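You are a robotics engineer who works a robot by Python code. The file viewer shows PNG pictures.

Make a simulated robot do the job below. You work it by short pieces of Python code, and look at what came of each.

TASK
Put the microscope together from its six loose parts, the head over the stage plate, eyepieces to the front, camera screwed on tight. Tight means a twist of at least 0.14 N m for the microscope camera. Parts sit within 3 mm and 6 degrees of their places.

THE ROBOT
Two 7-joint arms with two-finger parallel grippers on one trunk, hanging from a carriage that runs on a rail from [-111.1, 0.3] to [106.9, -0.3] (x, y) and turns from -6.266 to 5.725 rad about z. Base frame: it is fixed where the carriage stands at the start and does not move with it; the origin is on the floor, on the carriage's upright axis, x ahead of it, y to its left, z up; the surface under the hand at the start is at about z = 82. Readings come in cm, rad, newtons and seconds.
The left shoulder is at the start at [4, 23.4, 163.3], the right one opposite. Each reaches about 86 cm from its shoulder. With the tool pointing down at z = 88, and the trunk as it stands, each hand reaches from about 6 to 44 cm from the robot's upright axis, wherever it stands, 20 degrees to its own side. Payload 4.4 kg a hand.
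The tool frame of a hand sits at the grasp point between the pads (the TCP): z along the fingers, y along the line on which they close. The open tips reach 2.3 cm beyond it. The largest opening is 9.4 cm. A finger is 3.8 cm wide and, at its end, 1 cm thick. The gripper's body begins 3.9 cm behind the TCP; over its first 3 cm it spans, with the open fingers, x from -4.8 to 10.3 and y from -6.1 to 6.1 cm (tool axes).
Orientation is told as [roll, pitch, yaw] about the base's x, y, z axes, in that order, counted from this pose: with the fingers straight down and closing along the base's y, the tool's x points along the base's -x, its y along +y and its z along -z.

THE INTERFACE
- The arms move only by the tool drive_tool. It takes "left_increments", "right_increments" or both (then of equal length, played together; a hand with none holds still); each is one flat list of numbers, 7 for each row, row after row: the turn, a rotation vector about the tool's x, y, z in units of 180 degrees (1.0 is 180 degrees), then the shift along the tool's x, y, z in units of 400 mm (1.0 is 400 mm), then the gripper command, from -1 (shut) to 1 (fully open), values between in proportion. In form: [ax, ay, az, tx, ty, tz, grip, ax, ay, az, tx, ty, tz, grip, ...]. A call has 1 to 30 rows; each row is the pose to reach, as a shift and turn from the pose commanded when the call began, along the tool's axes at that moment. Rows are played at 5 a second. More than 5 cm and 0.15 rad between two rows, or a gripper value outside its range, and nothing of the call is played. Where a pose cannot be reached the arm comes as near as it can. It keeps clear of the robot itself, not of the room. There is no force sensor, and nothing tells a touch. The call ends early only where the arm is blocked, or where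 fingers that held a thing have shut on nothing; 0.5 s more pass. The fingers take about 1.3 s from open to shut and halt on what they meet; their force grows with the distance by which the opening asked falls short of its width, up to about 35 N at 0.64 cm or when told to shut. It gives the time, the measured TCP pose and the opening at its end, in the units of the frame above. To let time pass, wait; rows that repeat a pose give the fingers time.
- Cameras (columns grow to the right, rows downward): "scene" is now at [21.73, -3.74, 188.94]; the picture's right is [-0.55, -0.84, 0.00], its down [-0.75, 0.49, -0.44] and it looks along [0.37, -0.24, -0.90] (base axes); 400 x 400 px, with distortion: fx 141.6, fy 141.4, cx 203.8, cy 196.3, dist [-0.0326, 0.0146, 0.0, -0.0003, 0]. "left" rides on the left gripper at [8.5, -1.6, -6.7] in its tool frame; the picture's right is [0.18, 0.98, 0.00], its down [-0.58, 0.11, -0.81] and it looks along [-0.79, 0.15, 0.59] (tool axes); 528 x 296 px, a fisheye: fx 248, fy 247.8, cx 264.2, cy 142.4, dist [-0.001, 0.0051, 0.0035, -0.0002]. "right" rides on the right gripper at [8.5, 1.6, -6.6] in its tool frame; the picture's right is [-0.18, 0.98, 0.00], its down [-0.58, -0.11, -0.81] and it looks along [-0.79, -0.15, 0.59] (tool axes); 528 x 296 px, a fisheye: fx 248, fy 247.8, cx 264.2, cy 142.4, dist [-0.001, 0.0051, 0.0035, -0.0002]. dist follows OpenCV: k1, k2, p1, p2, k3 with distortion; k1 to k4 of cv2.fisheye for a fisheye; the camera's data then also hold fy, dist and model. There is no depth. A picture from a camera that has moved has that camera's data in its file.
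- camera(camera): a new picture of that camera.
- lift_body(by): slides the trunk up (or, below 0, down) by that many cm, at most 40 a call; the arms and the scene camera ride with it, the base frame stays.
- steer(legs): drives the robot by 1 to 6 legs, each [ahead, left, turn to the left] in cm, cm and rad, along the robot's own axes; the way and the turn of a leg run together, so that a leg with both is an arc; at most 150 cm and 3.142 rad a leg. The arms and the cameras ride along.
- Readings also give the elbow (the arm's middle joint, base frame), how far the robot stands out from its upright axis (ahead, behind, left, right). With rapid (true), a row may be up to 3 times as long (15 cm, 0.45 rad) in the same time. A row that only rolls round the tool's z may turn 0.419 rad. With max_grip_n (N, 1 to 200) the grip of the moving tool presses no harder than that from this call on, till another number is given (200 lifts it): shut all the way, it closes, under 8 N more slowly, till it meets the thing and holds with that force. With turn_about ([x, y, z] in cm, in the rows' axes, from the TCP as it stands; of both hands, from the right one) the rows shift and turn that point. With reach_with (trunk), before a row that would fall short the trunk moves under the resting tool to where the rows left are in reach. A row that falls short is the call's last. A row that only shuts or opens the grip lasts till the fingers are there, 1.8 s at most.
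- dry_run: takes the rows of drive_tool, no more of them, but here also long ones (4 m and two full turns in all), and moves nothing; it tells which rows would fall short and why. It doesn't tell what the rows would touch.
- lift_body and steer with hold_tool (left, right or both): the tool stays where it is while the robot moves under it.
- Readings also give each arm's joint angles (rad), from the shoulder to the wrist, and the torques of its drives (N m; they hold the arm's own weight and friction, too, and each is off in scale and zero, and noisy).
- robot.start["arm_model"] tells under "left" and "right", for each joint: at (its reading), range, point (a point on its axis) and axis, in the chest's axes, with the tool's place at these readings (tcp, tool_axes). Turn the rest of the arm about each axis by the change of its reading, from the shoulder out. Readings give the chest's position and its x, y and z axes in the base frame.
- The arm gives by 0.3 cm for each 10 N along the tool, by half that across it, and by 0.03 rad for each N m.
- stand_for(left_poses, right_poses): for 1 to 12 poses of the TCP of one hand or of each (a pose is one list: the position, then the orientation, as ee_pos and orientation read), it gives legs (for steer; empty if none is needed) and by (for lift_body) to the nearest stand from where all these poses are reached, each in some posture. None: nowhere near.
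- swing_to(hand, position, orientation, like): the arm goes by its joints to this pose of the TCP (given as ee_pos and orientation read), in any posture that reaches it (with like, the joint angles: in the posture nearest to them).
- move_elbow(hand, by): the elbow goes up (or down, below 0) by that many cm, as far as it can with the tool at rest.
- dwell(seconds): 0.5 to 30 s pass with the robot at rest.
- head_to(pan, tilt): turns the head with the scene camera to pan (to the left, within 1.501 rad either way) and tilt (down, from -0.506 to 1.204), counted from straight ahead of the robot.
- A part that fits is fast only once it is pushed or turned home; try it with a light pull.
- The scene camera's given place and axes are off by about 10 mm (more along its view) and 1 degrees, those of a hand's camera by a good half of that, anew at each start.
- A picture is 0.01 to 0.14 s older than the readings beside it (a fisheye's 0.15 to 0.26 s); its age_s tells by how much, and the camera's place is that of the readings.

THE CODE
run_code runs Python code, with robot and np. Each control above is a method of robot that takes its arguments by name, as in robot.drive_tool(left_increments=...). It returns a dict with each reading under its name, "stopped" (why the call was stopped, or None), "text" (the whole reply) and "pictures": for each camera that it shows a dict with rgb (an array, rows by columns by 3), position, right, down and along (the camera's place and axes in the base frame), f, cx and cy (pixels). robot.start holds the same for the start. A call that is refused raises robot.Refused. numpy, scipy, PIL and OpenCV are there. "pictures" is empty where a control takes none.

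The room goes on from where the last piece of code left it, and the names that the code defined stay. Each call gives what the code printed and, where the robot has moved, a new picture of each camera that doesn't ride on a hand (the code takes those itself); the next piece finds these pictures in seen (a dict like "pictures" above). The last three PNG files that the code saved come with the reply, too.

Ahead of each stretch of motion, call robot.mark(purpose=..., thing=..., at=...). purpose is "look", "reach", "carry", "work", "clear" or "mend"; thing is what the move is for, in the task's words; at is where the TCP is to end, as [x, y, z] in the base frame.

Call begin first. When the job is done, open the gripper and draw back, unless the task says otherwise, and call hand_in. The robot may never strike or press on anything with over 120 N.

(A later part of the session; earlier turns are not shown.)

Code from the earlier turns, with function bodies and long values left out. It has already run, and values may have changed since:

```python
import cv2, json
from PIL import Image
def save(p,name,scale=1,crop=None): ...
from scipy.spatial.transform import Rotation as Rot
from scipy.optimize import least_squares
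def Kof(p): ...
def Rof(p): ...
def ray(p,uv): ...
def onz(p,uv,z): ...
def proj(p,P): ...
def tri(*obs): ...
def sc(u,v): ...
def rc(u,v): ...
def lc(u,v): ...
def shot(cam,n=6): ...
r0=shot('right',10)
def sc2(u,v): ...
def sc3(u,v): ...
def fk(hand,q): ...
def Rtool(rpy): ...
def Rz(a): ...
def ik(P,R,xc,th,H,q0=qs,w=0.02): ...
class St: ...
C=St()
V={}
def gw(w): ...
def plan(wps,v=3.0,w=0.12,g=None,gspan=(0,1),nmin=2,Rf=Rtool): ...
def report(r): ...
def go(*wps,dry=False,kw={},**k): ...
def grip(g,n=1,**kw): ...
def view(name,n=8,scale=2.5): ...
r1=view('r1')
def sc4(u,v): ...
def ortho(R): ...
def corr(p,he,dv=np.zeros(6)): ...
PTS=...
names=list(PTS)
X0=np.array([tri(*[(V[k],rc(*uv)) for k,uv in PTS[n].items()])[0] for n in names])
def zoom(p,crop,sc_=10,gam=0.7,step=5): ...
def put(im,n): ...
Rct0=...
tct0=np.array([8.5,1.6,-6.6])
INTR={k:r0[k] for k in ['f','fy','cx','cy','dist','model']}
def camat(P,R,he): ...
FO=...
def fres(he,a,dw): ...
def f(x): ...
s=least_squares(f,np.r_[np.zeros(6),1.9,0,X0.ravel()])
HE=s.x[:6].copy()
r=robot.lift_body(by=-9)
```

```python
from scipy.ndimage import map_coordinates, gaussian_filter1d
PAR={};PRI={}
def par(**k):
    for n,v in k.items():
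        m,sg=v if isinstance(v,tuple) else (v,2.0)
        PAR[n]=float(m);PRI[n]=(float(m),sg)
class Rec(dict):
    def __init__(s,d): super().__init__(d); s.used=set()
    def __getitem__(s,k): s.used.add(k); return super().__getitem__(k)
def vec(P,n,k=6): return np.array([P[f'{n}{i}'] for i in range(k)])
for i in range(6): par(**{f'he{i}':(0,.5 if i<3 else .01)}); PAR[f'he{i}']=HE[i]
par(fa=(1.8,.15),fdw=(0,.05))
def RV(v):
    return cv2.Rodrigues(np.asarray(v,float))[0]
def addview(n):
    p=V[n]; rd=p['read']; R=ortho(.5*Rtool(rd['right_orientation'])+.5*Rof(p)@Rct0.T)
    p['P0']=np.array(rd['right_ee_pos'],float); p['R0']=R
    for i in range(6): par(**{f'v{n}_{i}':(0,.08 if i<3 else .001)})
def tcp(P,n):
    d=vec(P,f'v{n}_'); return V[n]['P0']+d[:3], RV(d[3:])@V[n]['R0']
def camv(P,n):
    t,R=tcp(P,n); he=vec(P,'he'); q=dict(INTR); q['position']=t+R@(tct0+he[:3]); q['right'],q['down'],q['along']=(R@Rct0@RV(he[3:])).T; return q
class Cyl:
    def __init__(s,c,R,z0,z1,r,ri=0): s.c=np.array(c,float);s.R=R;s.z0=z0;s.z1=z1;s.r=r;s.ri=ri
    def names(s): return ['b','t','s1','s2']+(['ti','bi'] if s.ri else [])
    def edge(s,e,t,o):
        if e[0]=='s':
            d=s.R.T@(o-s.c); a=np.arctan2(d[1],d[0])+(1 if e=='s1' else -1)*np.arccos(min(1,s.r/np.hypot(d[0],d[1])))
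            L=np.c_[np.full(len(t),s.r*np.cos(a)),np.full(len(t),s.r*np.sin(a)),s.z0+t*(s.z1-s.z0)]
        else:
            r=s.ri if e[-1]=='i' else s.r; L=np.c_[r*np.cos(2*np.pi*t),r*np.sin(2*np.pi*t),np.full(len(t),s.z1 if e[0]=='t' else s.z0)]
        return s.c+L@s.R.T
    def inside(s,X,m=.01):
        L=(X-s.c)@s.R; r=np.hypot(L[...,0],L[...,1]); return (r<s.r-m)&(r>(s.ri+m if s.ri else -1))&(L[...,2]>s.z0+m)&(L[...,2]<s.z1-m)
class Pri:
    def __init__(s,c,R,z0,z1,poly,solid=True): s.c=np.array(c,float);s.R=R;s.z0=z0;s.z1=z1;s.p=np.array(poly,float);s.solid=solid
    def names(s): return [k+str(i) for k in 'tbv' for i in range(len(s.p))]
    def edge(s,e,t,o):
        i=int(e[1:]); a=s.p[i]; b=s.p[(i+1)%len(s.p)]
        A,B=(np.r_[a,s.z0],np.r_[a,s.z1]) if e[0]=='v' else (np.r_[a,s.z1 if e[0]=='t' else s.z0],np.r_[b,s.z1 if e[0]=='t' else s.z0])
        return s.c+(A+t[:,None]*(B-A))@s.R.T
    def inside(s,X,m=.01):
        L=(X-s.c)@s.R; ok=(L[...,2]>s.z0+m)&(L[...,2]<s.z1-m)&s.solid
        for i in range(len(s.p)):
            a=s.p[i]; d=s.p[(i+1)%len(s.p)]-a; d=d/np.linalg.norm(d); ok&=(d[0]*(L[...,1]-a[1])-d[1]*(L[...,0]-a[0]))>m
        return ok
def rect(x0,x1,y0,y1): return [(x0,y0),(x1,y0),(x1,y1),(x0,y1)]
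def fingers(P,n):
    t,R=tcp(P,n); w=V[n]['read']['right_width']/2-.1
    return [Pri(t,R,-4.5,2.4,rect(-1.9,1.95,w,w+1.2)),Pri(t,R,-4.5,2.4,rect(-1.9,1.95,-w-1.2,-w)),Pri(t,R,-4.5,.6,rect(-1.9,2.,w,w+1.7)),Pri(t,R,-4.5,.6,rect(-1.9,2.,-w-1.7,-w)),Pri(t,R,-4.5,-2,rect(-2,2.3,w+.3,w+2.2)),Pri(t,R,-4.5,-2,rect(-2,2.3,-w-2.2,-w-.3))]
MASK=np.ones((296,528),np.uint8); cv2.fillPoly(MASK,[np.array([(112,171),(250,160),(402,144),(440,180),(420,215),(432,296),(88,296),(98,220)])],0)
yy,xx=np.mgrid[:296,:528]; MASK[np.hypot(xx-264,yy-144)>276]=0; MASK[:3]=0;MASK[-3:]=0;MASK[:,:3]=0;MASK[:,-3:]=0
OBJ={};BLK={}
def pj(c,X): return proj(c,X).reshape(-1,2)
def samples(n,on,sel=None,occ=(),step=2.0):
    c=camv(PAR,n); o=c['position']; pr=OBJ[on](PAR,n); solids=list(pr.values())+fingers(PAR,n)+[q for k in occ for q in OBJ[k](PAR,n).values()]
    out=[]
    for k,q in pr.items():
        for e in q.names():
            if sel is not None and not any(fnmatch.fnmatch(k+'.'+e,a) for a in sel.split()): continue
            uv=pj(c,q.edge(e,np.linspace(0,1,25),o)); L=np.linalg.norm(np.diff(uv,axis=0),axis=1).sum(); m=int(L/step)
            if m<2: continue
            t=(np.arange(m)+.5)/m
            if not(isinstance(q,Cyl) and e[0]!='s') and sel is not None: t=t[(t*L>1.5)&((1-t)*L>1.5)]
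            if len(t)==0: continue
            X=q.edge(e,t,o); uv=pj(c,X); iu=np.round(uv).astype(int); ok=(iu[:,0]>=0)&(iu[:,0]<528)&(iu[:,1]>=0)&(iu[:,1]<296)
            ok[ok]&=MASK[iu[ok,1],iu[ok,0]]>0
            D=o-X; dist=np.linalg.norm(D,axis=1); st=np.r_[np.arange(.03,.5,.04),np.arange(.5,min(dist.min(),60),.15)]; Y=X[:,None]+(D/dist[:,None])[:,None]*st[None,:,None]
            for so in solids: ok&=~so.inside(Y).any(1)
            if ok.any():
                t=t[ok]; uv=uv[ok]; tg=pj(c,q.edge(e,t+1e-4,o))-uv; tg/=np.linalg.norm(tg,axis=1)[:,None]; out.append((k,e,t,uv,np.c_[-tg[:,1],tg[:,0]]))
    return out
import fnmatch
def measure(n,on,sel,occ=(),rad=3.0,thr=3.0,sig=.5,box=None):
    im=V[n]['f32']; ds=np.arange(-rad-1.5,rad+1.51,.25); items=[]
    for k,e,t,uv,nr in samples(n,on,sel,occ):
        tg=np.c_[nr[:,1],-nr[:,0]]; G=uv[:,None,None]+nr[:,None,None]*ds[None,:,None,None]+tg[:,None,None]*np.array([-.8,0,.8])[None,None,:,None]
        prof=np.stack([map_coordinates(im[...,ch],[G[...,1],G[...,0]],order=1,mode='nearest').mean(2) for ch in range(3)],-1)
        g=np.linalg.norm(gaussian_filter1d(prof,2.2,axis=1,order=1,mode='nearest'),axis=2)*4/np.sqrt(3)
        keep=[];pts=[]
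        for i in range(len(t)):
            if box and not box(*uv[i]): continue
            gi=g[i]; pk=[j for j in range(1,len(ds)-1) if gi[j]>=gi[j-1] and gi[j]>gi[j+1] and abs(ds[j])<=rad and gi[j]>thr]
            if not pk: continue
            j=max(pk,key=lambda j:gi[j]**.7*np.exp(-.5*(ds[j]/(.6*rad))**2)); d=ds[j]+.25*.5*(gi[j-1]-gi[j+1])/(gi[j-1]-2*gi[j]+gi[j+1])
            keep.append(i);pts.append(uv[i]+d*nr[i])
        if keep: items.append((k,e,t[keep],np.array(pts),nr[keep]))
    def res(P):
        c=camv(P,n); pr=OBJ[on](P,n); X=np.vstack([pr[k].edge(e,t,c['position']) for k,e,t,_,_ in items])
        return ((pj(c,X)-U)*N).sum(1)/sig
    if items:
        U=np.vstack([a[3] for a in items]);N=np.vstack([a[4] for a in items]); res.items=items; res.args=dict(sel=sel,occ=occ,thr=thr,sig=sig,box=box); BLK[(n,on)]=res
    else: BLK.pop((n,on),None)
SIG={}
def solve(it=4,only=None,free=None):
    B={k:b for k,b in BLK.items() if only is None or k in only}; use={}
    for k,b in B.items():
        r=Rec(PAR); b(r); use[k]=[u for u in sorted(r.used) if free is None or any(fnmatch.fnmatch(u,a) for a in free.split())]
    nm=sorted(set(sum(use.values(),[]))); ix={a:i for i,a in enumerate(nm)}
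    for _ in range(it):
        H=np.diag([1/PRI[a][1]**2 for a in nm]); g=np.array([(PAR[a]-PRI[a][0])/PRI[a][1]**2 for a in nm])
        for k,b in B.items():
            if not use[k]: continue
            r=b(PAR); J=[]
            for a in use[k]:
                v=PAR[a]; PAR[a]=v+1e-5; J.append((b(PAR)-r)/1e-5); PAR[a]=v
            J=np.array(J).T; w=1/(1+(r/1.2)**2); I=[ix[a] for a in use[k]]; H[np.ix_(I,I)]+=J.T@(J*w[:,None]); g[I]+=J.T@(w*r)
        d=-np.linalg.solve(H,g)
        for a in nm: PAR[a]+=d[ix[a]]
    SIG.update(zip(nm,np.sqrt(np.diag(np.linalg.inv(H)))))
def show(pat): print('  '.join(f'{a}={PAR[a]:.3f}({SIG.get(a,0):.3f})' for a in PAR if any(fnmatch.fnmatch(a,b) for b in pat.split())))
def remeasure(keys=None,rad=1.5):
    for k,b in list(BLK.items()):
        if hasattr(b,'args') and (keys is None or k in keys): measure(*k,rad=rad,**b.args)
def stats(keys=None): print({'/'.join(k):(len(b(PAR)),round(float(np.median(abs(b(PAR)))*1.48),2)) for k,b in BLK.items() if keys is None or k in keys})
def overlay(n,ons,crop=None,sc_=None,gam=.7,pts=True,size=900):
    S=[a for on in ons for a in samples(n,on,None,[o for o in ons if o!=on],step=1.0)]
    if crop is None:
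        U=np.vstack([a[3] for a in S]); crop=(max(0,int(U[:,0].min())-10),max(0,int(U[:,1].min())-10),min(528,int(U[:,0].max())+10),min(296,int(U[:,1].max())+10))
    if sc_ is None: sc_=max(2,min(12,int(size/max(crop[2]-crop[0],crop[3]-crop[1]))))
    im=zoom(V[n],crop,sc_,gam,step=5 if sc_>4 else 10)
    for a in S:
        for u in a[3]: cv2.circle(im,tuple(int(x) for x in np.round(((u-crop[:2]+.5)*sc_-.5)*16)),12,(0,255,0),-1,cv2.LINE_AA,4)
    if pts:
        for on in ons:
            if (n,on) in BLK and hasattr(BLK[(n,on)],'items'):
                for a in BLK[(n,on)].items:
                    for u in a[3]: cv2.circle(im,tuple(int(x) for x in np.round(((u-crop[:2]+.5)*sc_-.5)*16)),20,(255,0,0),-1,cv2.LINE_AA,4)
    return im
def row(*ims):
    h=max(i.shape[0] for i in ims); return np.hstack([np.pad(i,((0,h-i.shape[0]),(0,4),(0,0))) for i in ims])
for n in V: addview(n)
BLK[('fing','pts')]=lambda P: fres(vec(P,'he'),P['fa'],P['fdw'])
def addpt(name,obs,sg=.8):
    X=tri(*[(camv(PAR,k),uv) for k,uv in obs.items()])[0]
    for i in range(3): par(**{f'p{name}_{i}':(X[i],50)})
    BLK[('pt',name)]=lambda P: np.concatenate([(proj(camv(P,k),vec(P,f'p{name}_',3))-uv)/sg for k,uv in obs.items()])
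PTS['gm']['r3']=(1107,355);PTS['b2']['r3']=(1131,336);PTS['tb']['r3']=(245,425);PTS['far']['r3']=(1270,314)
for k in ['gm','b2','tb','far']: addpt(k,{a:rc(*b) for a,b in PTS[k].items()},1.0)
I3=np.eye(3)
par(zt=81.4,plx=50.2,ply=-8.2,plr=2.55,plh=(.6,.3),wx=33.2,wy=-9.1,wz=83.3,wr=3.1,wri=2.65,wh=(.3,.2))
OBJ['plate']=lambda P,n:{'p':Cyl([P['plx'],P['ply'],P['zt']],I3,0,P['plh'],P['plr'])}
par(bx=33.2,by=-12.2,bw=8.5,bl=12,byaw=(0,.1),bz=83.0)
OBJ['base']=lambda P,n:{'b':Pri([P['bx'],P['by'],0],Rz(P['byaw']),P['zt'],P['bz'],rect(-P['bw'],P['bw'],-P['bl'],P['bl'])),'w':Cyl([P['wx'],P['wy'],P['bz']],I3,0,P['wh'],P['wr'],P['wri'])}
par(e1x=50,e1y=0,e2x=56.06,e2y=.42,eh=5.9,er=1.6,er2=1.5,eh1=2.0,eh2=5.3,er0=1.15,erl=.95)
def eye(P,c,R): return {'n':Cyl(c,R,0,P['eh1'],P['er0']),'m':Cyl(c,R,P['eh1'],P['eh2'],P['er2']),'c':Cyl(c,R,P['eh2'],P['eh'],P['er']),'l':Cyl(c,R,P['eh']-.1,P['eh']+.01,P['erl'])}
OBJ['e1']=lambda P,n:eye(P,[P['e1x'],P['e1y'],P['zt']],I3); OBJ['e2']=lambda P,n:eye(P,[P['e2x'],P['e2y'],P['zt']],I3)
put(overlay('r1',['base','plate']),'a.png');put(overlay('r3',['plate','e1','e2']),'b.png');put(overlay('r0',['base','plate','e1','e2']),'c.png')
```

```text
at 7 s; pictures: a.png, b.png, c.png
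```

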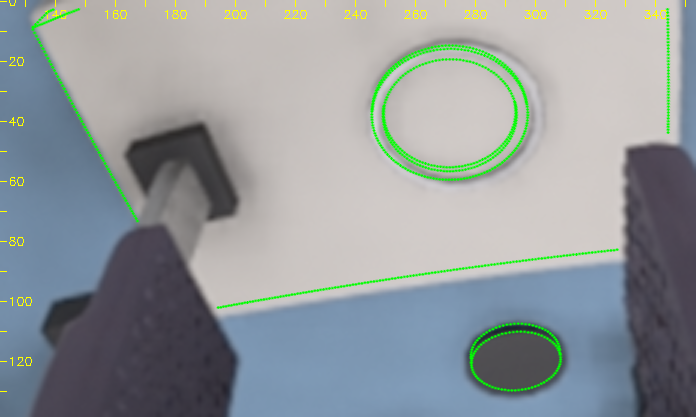

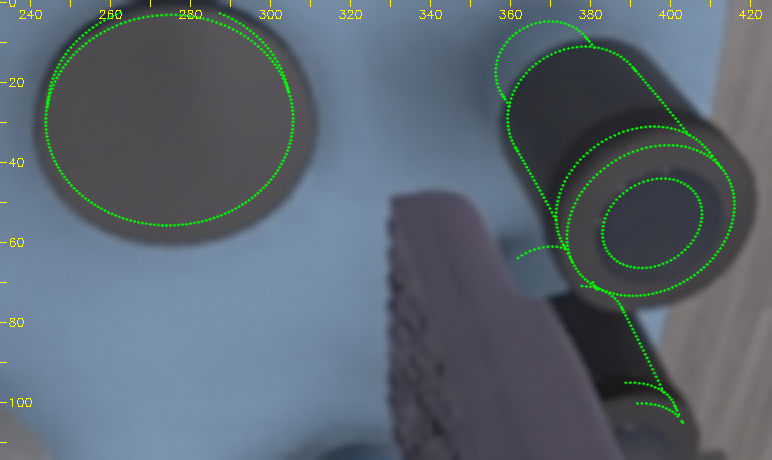

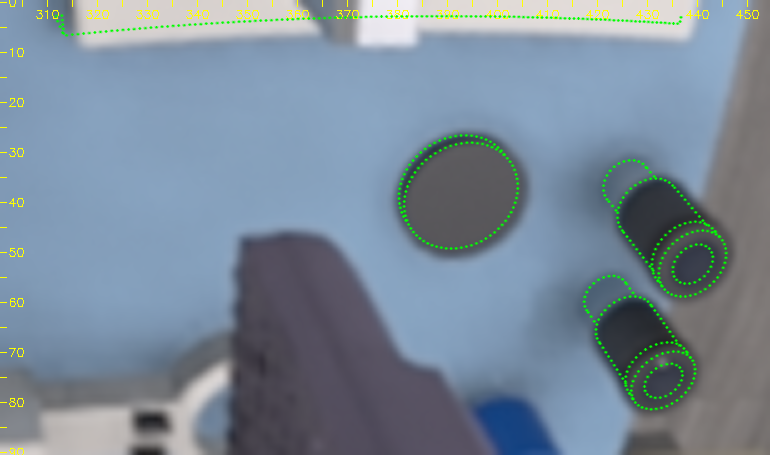

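```python
par(plr=2.9,plx=50.3,ply=-8.1,er=1.8,er2=1.65,erl=1.15,er0=1.3,eh1=2.2,eh=6.0,e1x=50.05,e1y=0.08,e2x=56.1,e2y=.5,bx=33.4,by=-11.9,bw=8.9,bl=12.2,wx=33.35,wy=-8.85,wr=3.45,wri=3.0,wh=(.35,.2))
def meas_all(rad):
    for n in ['r0','r1','r2','r3']:
        vc=pj(camv(PAR,n),[PAR['plx'],PAR['ply'],PAR['zt']+.6])[0,1]
        measure(n,'plate','p.t p.b',rad=rad,thr=4)
        for e,o in [('e1','e2'),('e2','e1')]: measure(n,e,'m.b m.s? c.t l.t',occ=[o],rad=rad,thr=3)
    measure('r0','base','b.t?',rad=rad,box=lambda u,v:not 355<u<388); measure('r1','base','b.t? w.b w.bi',rad=rad,box=lambda u,v:not (160<u<200 and v>40)); measure('r3','base','b.t?',rad=rad)
for rad in [3,2,1.5]:
    meas_all(rad); solve(3)
stats(); show('he? f* zt pl* w* b* e*'); show('v*')
put(overlay('r1',['base','plate'],(235,0,355,140),8),'a.png');put(overlay('r3',['plate','e1','e2']),'b.png');put(overlay('r0',['base','plate','e1','e2']),'c.png')
```

```text
{'fing/pts': (14, 0.55), 'pt/gm': (6, 0.25), 'pt/b2': (6, 0.18), 'pt/tb': (6, 0.25), 'pt/far': (8, 0.51), 'r0/plate': (60, 0.66), 'r0/e1': (54, 0.68), 'r0/e2': (47, 0.86), 'r1/plate': (67, 0.88), 'r1/e1': (17, 0.6), 'r1/e2': (5, 0.45), 'r2/plate': (33, 0.17), 'r2/e1': (55, 0.6), 'r2/e2': (63, 0.41), 'r3/plate': (120, 0.57), 'r3/e1': (157, 0.68), 'r3/e2': (19, 0.82), 'r0/base': (48, 0.11), 'r1/base': (193, 0.31), 'r3/base': (14, 0.38)}
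he0=-0.275(0.088)  he1=0.318(0.035)  he2=-0.837(0.099)  he3=-0.002(0.002)  he4=-0.001(0.002)  he5=0.005(0.002)  fa=1.765(0.024)  fdw=0.002(0.043)  zt=81.747(0.140)  plx=50.152(0.117)  ply=-8.041(0.064)  plr=2.977(0.011)  plh=0.221(0.034)  wx=32.976(0.102)  wy=-8.673(0.058)  wz=83.300(0.000)  wr=3.295(0.023)  wri=3.068(0.020)  wh=0.350(0.200)  bx=33.058(0.103)  by=-11.689(0.060)  bw=8.948(0.038)  bl=12.010(0.039)  byaw=-0.005(0.002)  bz=83.367(0.133)  e1x=49.738(0.119)  e1y=0.028(0.073)  e2x=55.823(0.135)  e2y=0.344(0.081)  eh=5.774(0.056)  er=1.900(0.010)  er2=1.834(0.011)  eh1=2.181(0.066)  eh2=5.182(1.994)  er0=1.300(2.000)  erl=1.192(0.008)
vr0_0=0.052(0.062)  vr0_1=-0.110(0.067)  vr0_2=0.035(0.069)  vr0_3=-0.001(0.001)  vr0_4=-0.000(0.001)  vr0_5=-0.000(0.001)  vr1_0=0.122(0.061)  vr1_1=0.049(0.054)  vr1_2=0.024(0.054)  vr1_3=-0.000(0.001)  vr1_4=-0.000(0.001)  vr1_5=0.000(0.001)  vr2_0=-0.052(0.053)  vr2_1=0.050(0.050)  vr2_2=0.009(0.058)  vr2_3=-0.000(0.001)  vr2_4=-0.000(0.001)  vr2_5=0.000(0.001)  vr3_0=-0.119(0.055)  vr3_1=0.011(0.052)  vr3_2=-0.069(0.056)  vr3_3=0.001(0.001)  vr3_4=0.001(0.001)  vr3_5=-0.001(0.001)
at 7 s; pictures: a.png, b.png, c.png
```

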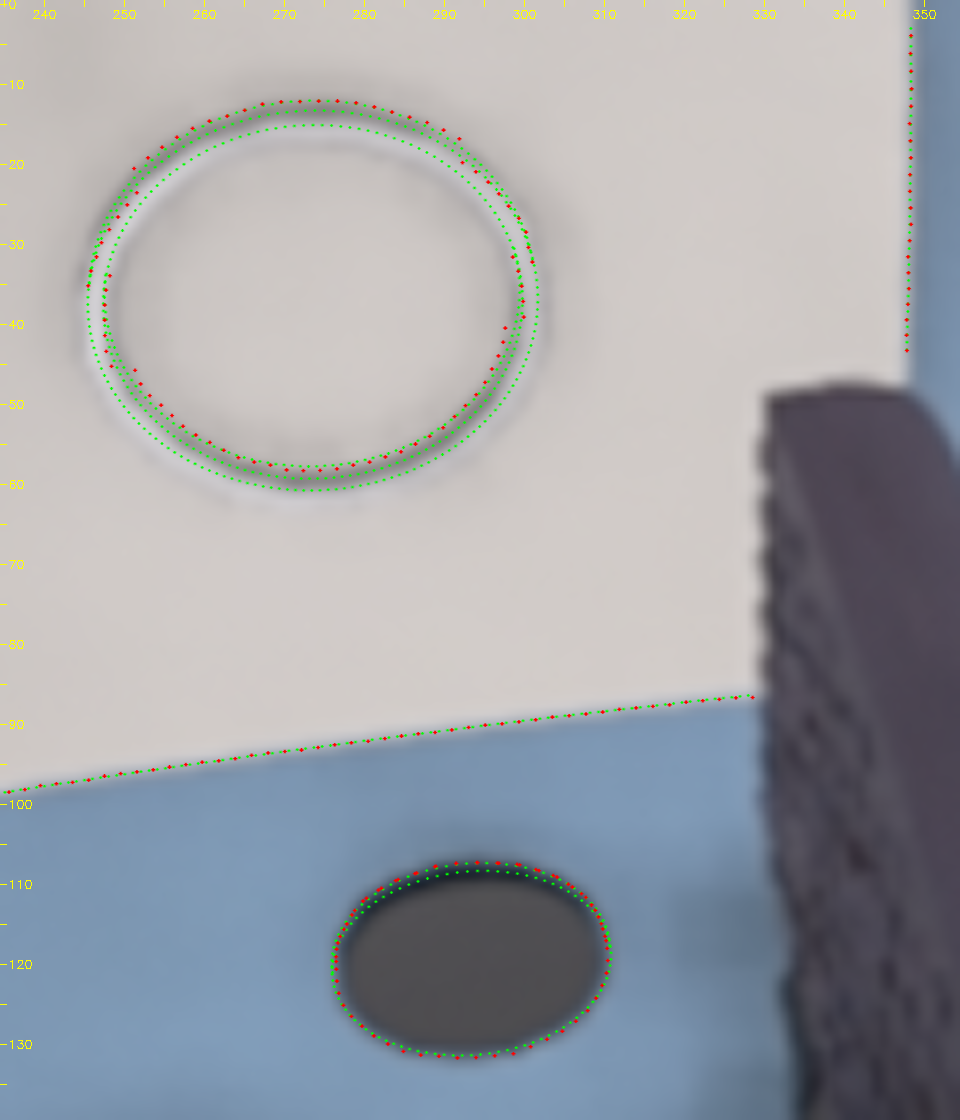

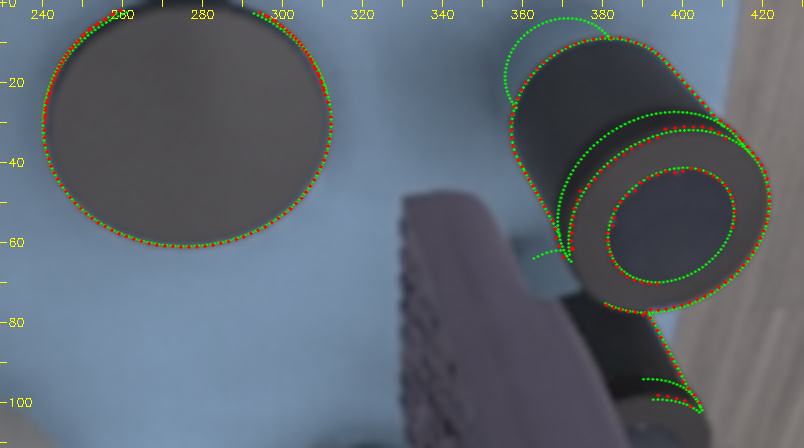

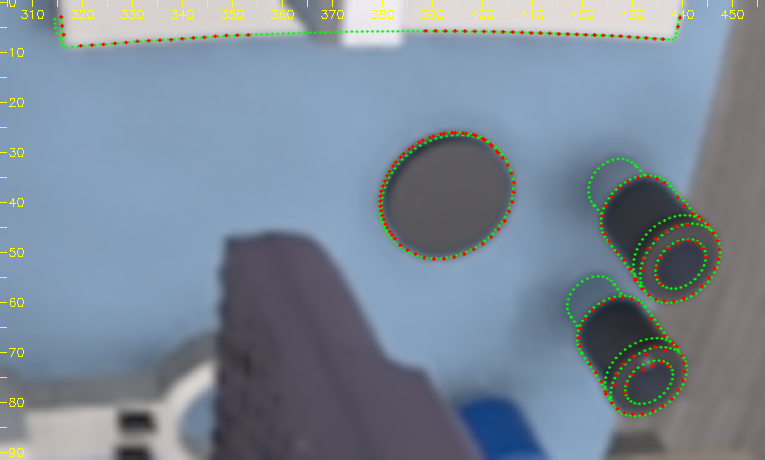

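```python
_samples=samples
def samples(n,on,sel=None,occ=(),step=2.0):
    if sel is None: return _samples(n,on,sel,occ,step)
    sil=[a[1:] for a in sel.split() if a[0]=='!']; out=[]
    c=camv(PAR,n); pr=OBJ[on](PAR,n)
    for k,e,t,uv,nr in _samples(n,on,sel.replace('!',''),occ,step):
        if any(fnmatch.fnmatch(k+'.'+e,a) for a in sil):
            d=np.linalg.norm(pr[k].edge(e,t,c['position'])-c['position'],axis=1); st=np.r_[np.arange(-8,-.6,.1),np.arange(-.6,.6,.02),np.arange(.6,12,.1)]; hit=[]
            for sg in (1,-1):
                h=np.zeros(len(t),bool)
                for off in (.5,1.5,2.5):
                    Y=c['position']+ray(c,uv+sg*off*nr)[:,None]*(d[:,None]+st[None])[...,None]
                    for so in pr.values(): h|=so.inside(Y,0).any(1)
                hit.append(h)
            ok=hit[0]^hit[1]
            if not ok.any(): continue
            t,uv,nr=t[ok],uv[ok],nr[ok]
        out.append((k,e,t,uv,nr))
    return out
PAR['plh']=.5;PAR['zt']=81.55
for i in range(2):
    for n in ['r0','r1','r2','r3']:
        measure(n,'plate','!p.t !p.b',rad=2,thr=4)
        for e,o in [('e1','e2'),('e2','e1')]:
            if n!='r1': measure(n,e,'m.b !m.s? !c.t l.t',occ=[o],rad=1.5,thr=3)
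            else: BLK.pop((n,e),None)
    solve(3)
stats(); show('he? f* zt pl* w* b* e*')
r=go(((PAR['plx']+.1,PAR['ply']+.12,86.8),(0,0,0)),v=2.2,g=gw(7.2))
r4=view('r4'); addview('r4')
put(overlay('r4',['plate','e1','e2'],(130,0,528,200),3),'a.png')
```

```text
{'fing/pts': (14, 0.33), 'pt/gm': (6, 0.25), 'pt/b2': (6, 0.16), 'pt/tb': (6, 0.37), 'pt/far': (8, 0.64), 'r0/plate': (44, 0.21), 'r0/e1': (44, 0.56), 'r0/e2': (34, 0.63), 'r1/plate': (49, 0.29), 'r2/plate': (33, 0.13), 'r2/e1': (48, 0.54), 'r2/e2': (51, 0.25), 'r3/plate': (96, 0.17), 'r3/e1': (123, 0.37), 'r3/e2': (11, 0.24), 'r0/base': (48, 0.14), 'r1/base': (193, 0.33), 'r3/base': (14, 0.5)}
he0=-0.181(0.090)  he1=0.315(0.036)  he2=-0.765(0.100)  he3=-0.011(0.003)  he4=0.001(0.002)  he5=0.005(0.002)  fa=1.782(0.024)  fdw=0.003(0.042)  zt=81.870(0.143)  plx=50.219(0.119)  ply=-8.029(0.065)  plr=2.911(0.013)  plh=0.487(0.042)  wx=33.045(0.103)  wy=-8.684(0.058)  wz=83.300(0.000)  wr=3.303(0.023)  wri=3.077(0.020)  wh=0.350(0.200)  bx=33.157(0.105)  by=-11.689(0.061)  bw=8.995(0.039)  bl=11.995(0.039)  byaw=-0.003(0.002)  bz=83.434(0.134)  e1x=49.736(0.123)  e1y=-0.061(0.076)  e2x=55.812(0.141)  e2y=0.287(0.083)  eh=5.893(0.066)  er=1.888(0.012)  er2=1.804(0.012)  eh1=2.344(0.080)  eh2=5.283(1.988)  er0=1.300(2.000)  erl=1.183(0.008)
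t=8.1 stop=None cmd=[50.319 -7.909 86.8  ] [0. 0. 0.] err=[-0.159 -0.231 -0.02 ] rot=[-0.    -0.001 -0.001] w=7.28
   fk-cmd [-0.092 -0.17   0.114] elbow [24.19, -22.08, 116.62] out [43.7, 9.4, 58.5, 30.0] chest [21.97, -0.09, 154.35] [21.86, 0.05, 0.005]
   q [-0.126 -0.002 -0.466  1.344 -0.061 -1.232  0.483] tau [6.45, -4.07, -0.9, 9.76, 0.04, 0.02, -0.11]
at 8 s; pictures: scene, r.png, a.png
```

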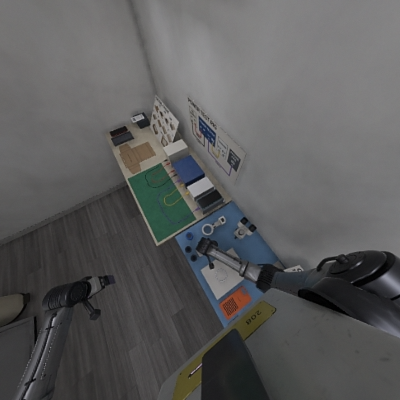

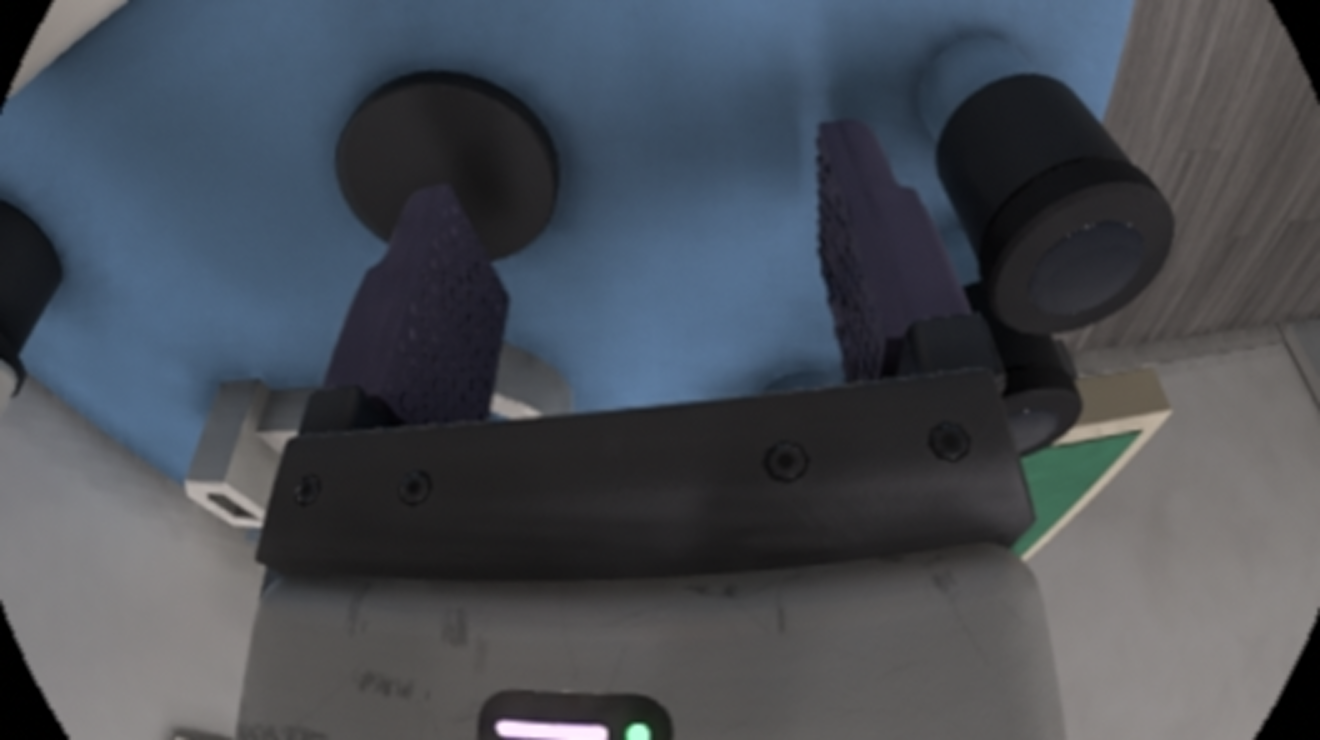

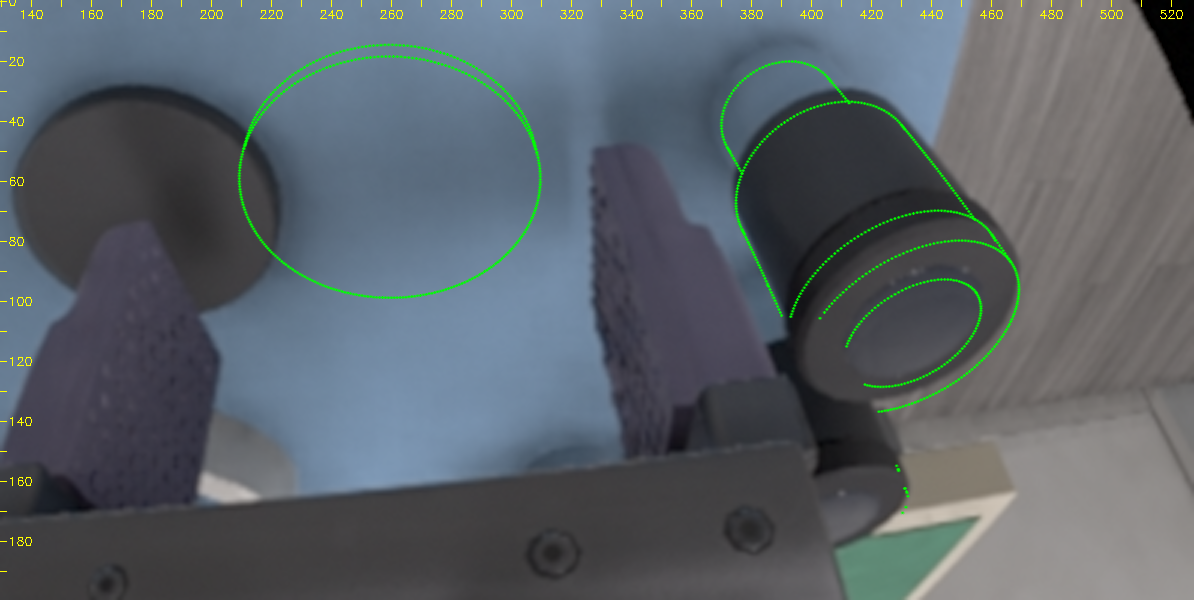

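```python
p=shot('right',8); print('change',np.abs(p['f32']-r4['f32']).mean(),np.abs(p['f32']-r4['f32']).max())
s4=shot('scene',8); save(s4,'s.png',7,(165,190,325,350))
c=camv(PAR,'r4'); X=onz(c,(178,67),PAR['zt']+.5); print(X)
par(qx=X[0],qy=X[1])
OBJ['plate2']=lambda P,n:{'p':Cyl([P['qx'],P['qy'],P['zt']],I3,0,P['plh'],P['plr'])}
PTS['gm']['r4']=(1145,429);PTS['b2']['r4']=(1172,409);PTS['far']['r4']=(1279,326)
for k in ['gm','b2','far']: addpt(k,{a:rc(*b) for a,b in PTS[k].items()},.8)
for rad in [6,4,2,1.5]:
    measure('r4','plate2','!p.t !p.b',rad=rad,thr=4); measure('r4','e1','m.b !m.s? !c.t l.t',rad=rad,thr=3); solve(3)
remeasure(); solve(3)
stats(); show('he? f* zt pl* q* w* b* e*'); show('v*_[012]')
put(overlay('r4',['plate2','e1','e2'],(130,0,528,200),3),'a.png')
```

```text
change 3.9451928 12.625
[ 49.327 -12.848  82.37 ]
{'fing/pts': (14, 0.36), 'pt/gm': (8, 0.52), 'pt/b2': (8, 0.17), 'pt/tb': (6, 0.36), 'pt/far': (10, 0.76), 'r0/plate': (44, 0.33), 'r0/e1': (42, 0.6), 'r0/e2': (34, 0.6), 'r1/plate': (48, 0.31), 'r2/plate': (33, 0.16), 'r2/e1': (49, 0.47), 'r2/e2': (53, 0.26), 'r3/plate': (95, 0.19), 'r3/e1': (122, 0.28), 'r3/e2': (11, 0.25), 'r0/base': (48, 0.16), 'r1/base': (193, 0.35), 'r3/base': (13, 0.55), 'r4/plate2': (111, 0.34), 'r4/e1': (152, 0.29)}
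he0=-0.202(0.087)  he1=0.304(0.032)  he2=-0.789(0.099)  he3=-0.009(0.002)  he4=0.002(0.002)  he5=0.005(0.002)  fa=1.778(0.024)  fdw=0.003(0.042)  zt=81.850(0.126)  plx=50.102(0.106)  ply=-8.034(0.053)  plr=2.893(0.010)  plh=0.561(0.023)  wx=32.980(0.099)  wy=-8.688(0.053)  wz=83.300(0.000)  wr=3.306(0.023)  wri=3.084(0.020)  wh=0.350(0.200)  bx=33.089(0.099)  by=-11.690(0.054)  bw=8.979(0.036)  bl=11.990(0.035)  byaw=-0.004(0.002)  bz=83.445(0.122)  e1x=49.646(0.108)  e1y=-0.076(0.060)  e2x=55.710(0.121)  e2y=0.263(0.066)  eh=5.932(0.048)  er=1.866(0.010)  er2=1.809(0.009)  eh1=2.383(0.056)  eh2=5.287(1.998)  er0=1.300(2.000)  erl=1.190(0.007)  qx=49.874(0.105)  qy=-13.090(0.054)
vr0_0=0.004(0.061)  vr0_1=-0.083(0.065)  vr0_2=-0.041(0.067)  vr1_0=0.035(0.061)  vr1_1=0.011(0.053)  vr1_2=0.037(0.053)  vr2_0=-0.074(0.046)  vr2_1=0.025(0.043)  vr2_2=-0.045(0.055)  vr3_0=-0.094(0.044)  vr3_1=0.001(0.043)  vr3_2=-0.001(0.044)  vr4_0=0.131(0.050)  vr4_1=0.046(0.047)  vr4_2=0.049(0.054)
at 8 s; pictures: s.png, a.png
```

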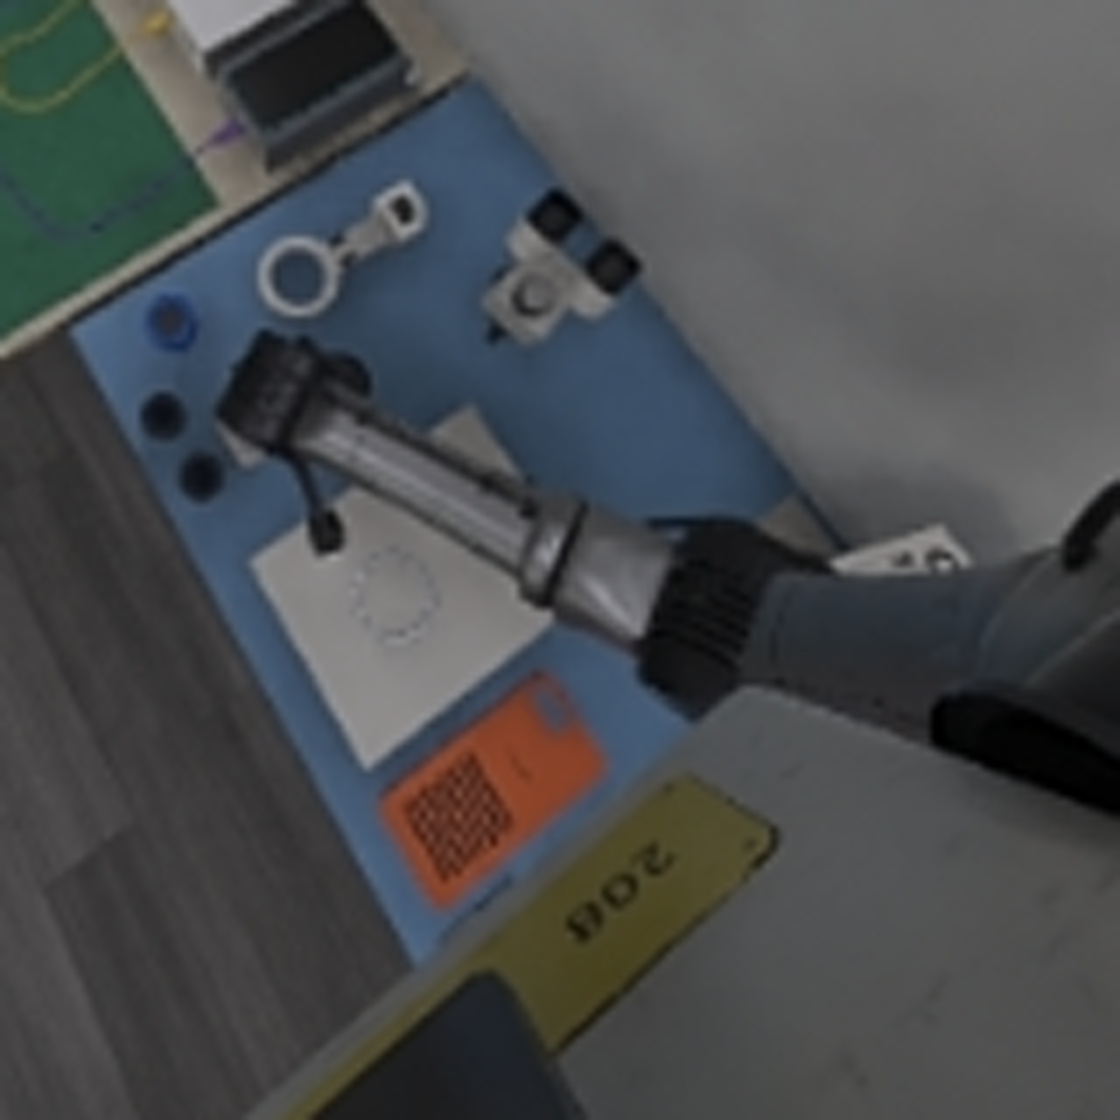

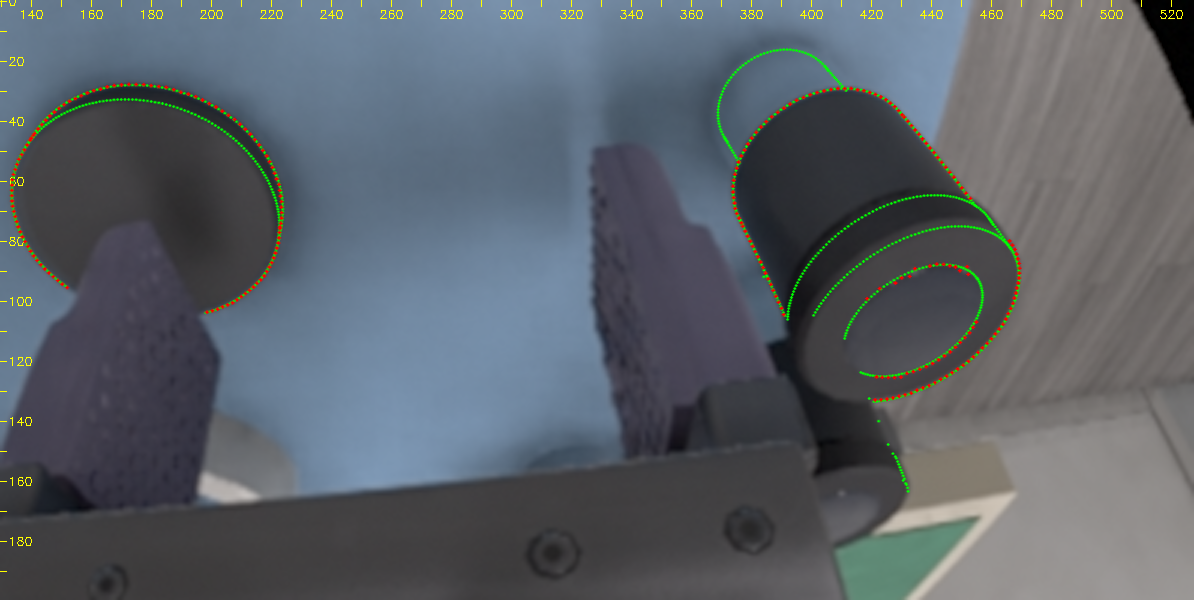

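```python
C.p=C.p+[-.09,-.18,.09]
tx,ty=PAR['qx'],PAR['qy']
robot.mark(purpose='reach',thing='stage plate',at=[tx,ty,84.4])
r=go(((tx,ty+.25,86.2),(0,0,0)),((tx,ty,84.42),(0,0,0)),v=1.3)
r5=view('r5'); addview('r5')
for rad in [5,3,1.5]:
    measure('r5','plate2','!p.t !p.b',rad=rad,thr=4); measure('r5','e1','m.b !m.s? !c.t',rad=rad,thr=3); solve(3)
stats(); show('he? f* zt pl* q* w* b* e*'); show('vr[45]_[012]'); print(tcp(PAR,'r5')[0])
put(overlay('r5',['plate2','e1','e2'],(130,0,528,200),3),'a.png')
```

```text
t=10.1 stop=None cmd=[ 49.874 -13.09   84.42 ] [0. 0. 0.] err=[-0.174  0.15   0.58 ] rot=[-0.017  0.001 -0.003] w=7.3
   fk-cmd [-0.051  0.049  0.634] elbow [23.66, -24.65, 116.7] out [43.7, 9.4, 58.4, 31.7] chest [21.97, -0.1, 154.38] [21.85, 0.05, 0.005]
   q [-0.136  0.066 -0.426  1.319 -0.012 -1.175  0.44 ] tau [5.37, -0.57, 0.35, 2.92, 0.06, 0.62, -0.13]
{'fing/pts': (14, 0.34), 'pt/gm': (8, 0.53), 'pt/b2': (8, 0.18), 'pt/tb': (6, 0.33), 'pt/far': (10, 0.76), 'r0/plate': (44, 0.33), 'r0/e1': (42, 0.64), 'r0/e2': (34, 0.64), 'r1/plate': (48, 0.33), 'r2/plate': (33, 0.14), 'r2/e1': (49, 0.49), 'r2/e2': (53, 0.26), 'r3/plate': (95, 0.2), 'r3/e1': (122, 0.28), 'r3/e2': (11, 0.25), 'r0/base': (48, 0.17), 'r1/base': (193, 0.35), 'r3/base': (13, 0.57), 'r4/plate2': (111, 0.34), 'r4/e1': (152, 0.28), 'r5/plate2': (2, 0.75), 'r5/e1': (86, 0.15)}
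he0=-0.214(0.086)  he1=0.302(0.031)  he2=-0.796(0.099)  he3=-0.008(0.002)  he4=0.002(0.002)  he5=0.005(0.002)  fa=1.776(0.024)  fdw=0.001(0.042)  zt=81.816(0.119)  plx=50.069(0.101)  ply=-8.018(0.047)  plr=2.894(0.010)  plh=0.557(0.022)  wx=32.954(0.097)  wy=-8.676(0.050)  wz=83.300(0.000)  wr=3.306(0.023)  wri=3.085(0.020)  wh=0.350(0.200)  bx=33.059(0.097)  by=-11.679(0.051)  bw=8.974(0.035)  bl=11.993(0.034)  byaw=-0.003(0.002)  bz=83.423(0.118)  e1x=49.627(0.104)  e1y=-0.047(0.056)  e2x=55.695(0.114)  e2y=0.291(0.062)  eh=5.916(0.046)  er=1.869(0.009)  er2=1.813(0.008)  eh1=2.359(0.051)  eh2=5.069(0.894)  er0=1.300(2.000)  erl=1.191(0.007)  qx=49.843(0.100)  qy=-13.071(0.049)
vr4_0=0.098(0.042)  vr4_1=0.067(0.041)  vr4_2=0.013(0.045)  vr5_0=0.103(0.044)  vr5_1=-0.076(0.044)  vr5_2=0.079(0.048)
[ 49.803 -13.016  85.079]
at 10 s; pictures: scene, r.png, a.png
```

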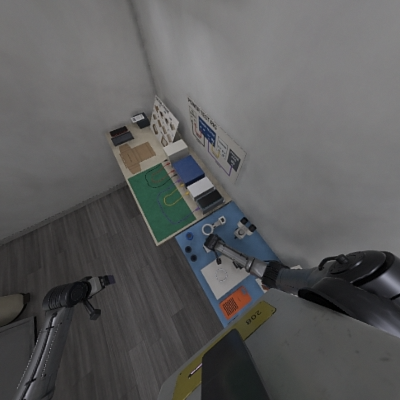

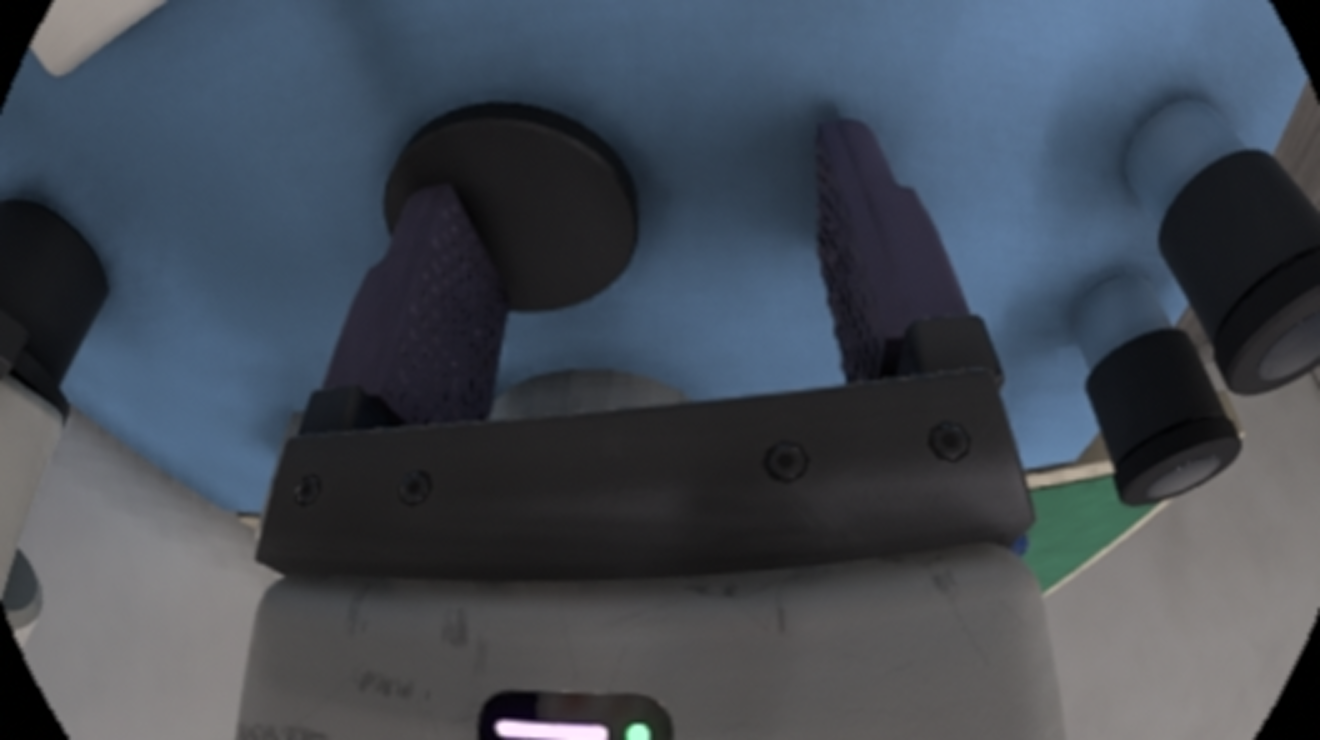

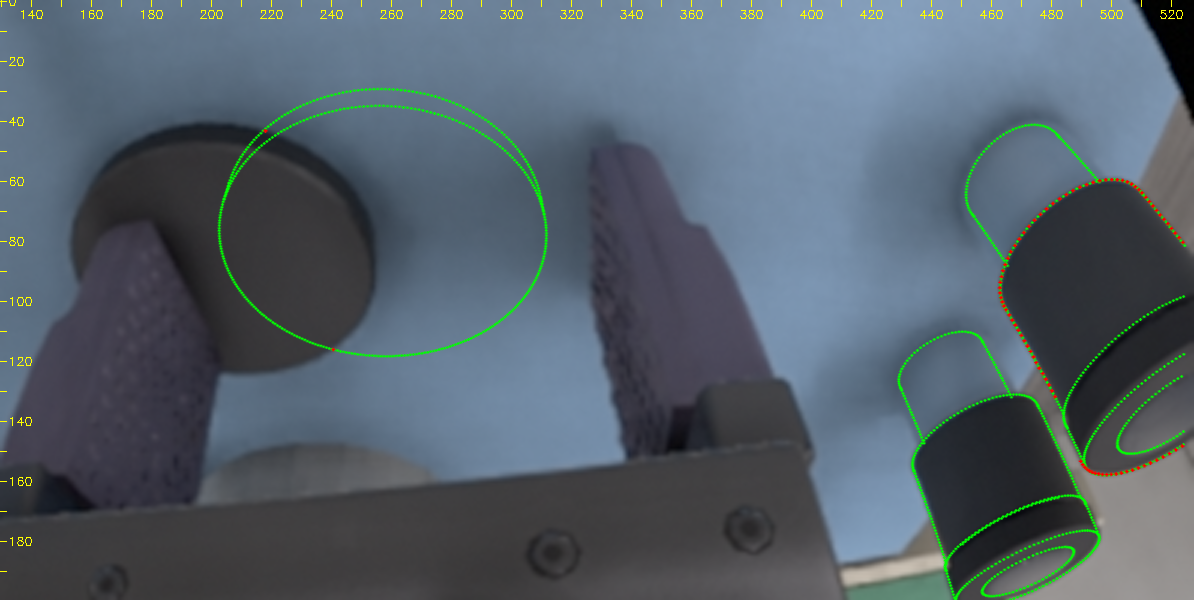

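```python
BLK.pop(('r5','plate2'))
X=onz(camv(PAR,'r5'),(204,87),PAR['zt']+.55); par(ux=X[0],uy=X[1])
OBJ['plate3']=lambda P,n:{'p':Cyl([P['ux'],P['uy'],P['zt']],I3,0,P['plh'],P['plr'])}
for rad in [6,4,2,1.5]:
    measure('r5','plate3','!p.t !p.b',rad=rad,thr=4); solve(3,only=[('r5','plate3')],free='ux uy')
show('u?'); stats([('r5','plate3')])
tx,ty=PAR['ux'],PAR['uy']
robot.mark(purpose='mend',thing='stage plate',at=[tx,ty,86.1])
r=go(((C.p[0],C.p[1],85.8),(0,0,0)),((tx,ty,86.1),(0,0,0)),v=1.2)
r6=view('r6'); addview('r6')
for rad in [5,3,1.5]:
    measure('r6','e2','m.b !m.s? !c.t',occ=['e1'],rad=rad,thr=3);measure('r5','e2','m.b !m.s? !c.t',occ=['e1'],rad=rad,thr=3); measure('r6','plate3','!p.t !p.b',rad=rad,thr=4); solve(3)
stats(); show('he? f* zt pl* u*'); show('vr[456]_[012]'); print(tcp(PAR,'r6')[0])
put(overlay('r6',['plate3','e1','e2'],(130,0,528,200),3),'a.png')
```

```text
ux=49.778(0.005)  uy=-16.127(0.005)
{'r5/plate3': (114, 0.62)}
t=11.8 stop=None cmd=[ 49.778 -16.127  86.1  ] [0. 0. 0.] err=[-0.028 -0.023  0.02 ] rot=[ 0.     0.001 -0.001] w=7.31
   fk-cmd [-0.147 -0.14   0.063] elbow [22.6, -26.98, 117.05] out [43.7, 9.4, 58.5, 34.1] chest [21.98, -0.09, 154.35] [21.86, 0.05, 0.005]
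   q [-0.168  0.129 -0.393  1.403  0.058 -1.201  0.389] tau [6.93, -0.83, 0.12, 9.28, -0.03, -0.06, -0.1]
{'fing/pts': (14, 0.4), 'pt/gm': (8, 0.53), 'pt/b2': (8, 0.15), 'pt/tb': (6, 0.3), 'pt/far': (10, 0.72), 'r0/plate': (44, 0.43), 'r0/e1': (42, 0.68), 'r0/e2': (34, 0.74), 'r1/plate': (48, 0.33), 'r2/plate': (33, 0.15), 'r2/e1': (49, 0.54), 'r2/e2': (53, 0.28), 'r3/plate': (95, 0.23), 'r3/e1': (122, 0.27), 'r3/e2': (11, 0.32), 'r0/base': (48, 0.18), 'r1/base': (193, 0.36), 'r3/base': (13, 0.58), 'r4/plate2': (111, 0.32), 'r4/e1': (152, 0.31), 'r5/e1': (86, 0.19), 'r5/plate3': (114, 0.27), 'r6/e2': (79, 0.22), 'r5/e2': (87, 0.23), 'r6/plate3': (153, 0.28)}
he0=-0.209(0.086)  he1=0.293(0.030)  he2=-0.796(0.098)  he3=-0.008(0.001)  he4=0.002(0.002)  he5=0.006(0.001)  fa=1.775(0.024)  fdw=0.001(0.042)  zt=81.851(0.115)  plx=50.075(0.098)  ply=-8.022(0.044)  plr=2.889(0.009)  plh=0.580(0.014)  ux=49.762(0.097)  uy=-16.100(0.047)
vr4_0=0.111(0.038)  vr4_1=0.060(0.038)  vr4_2=0.035(0.039)  vr5_0=0.134(0.037)  vr5_1=-0.076(0.038)  vr5_2=0.042(0.040)  vr6_0=-0.093(0.038)  vr6_1=0.057(0.039)  vr6_2=-0.048(0.038)
[ 49.657 -16.093  86.072]
at 12 s; pictures: scene, r.png, a.png
```

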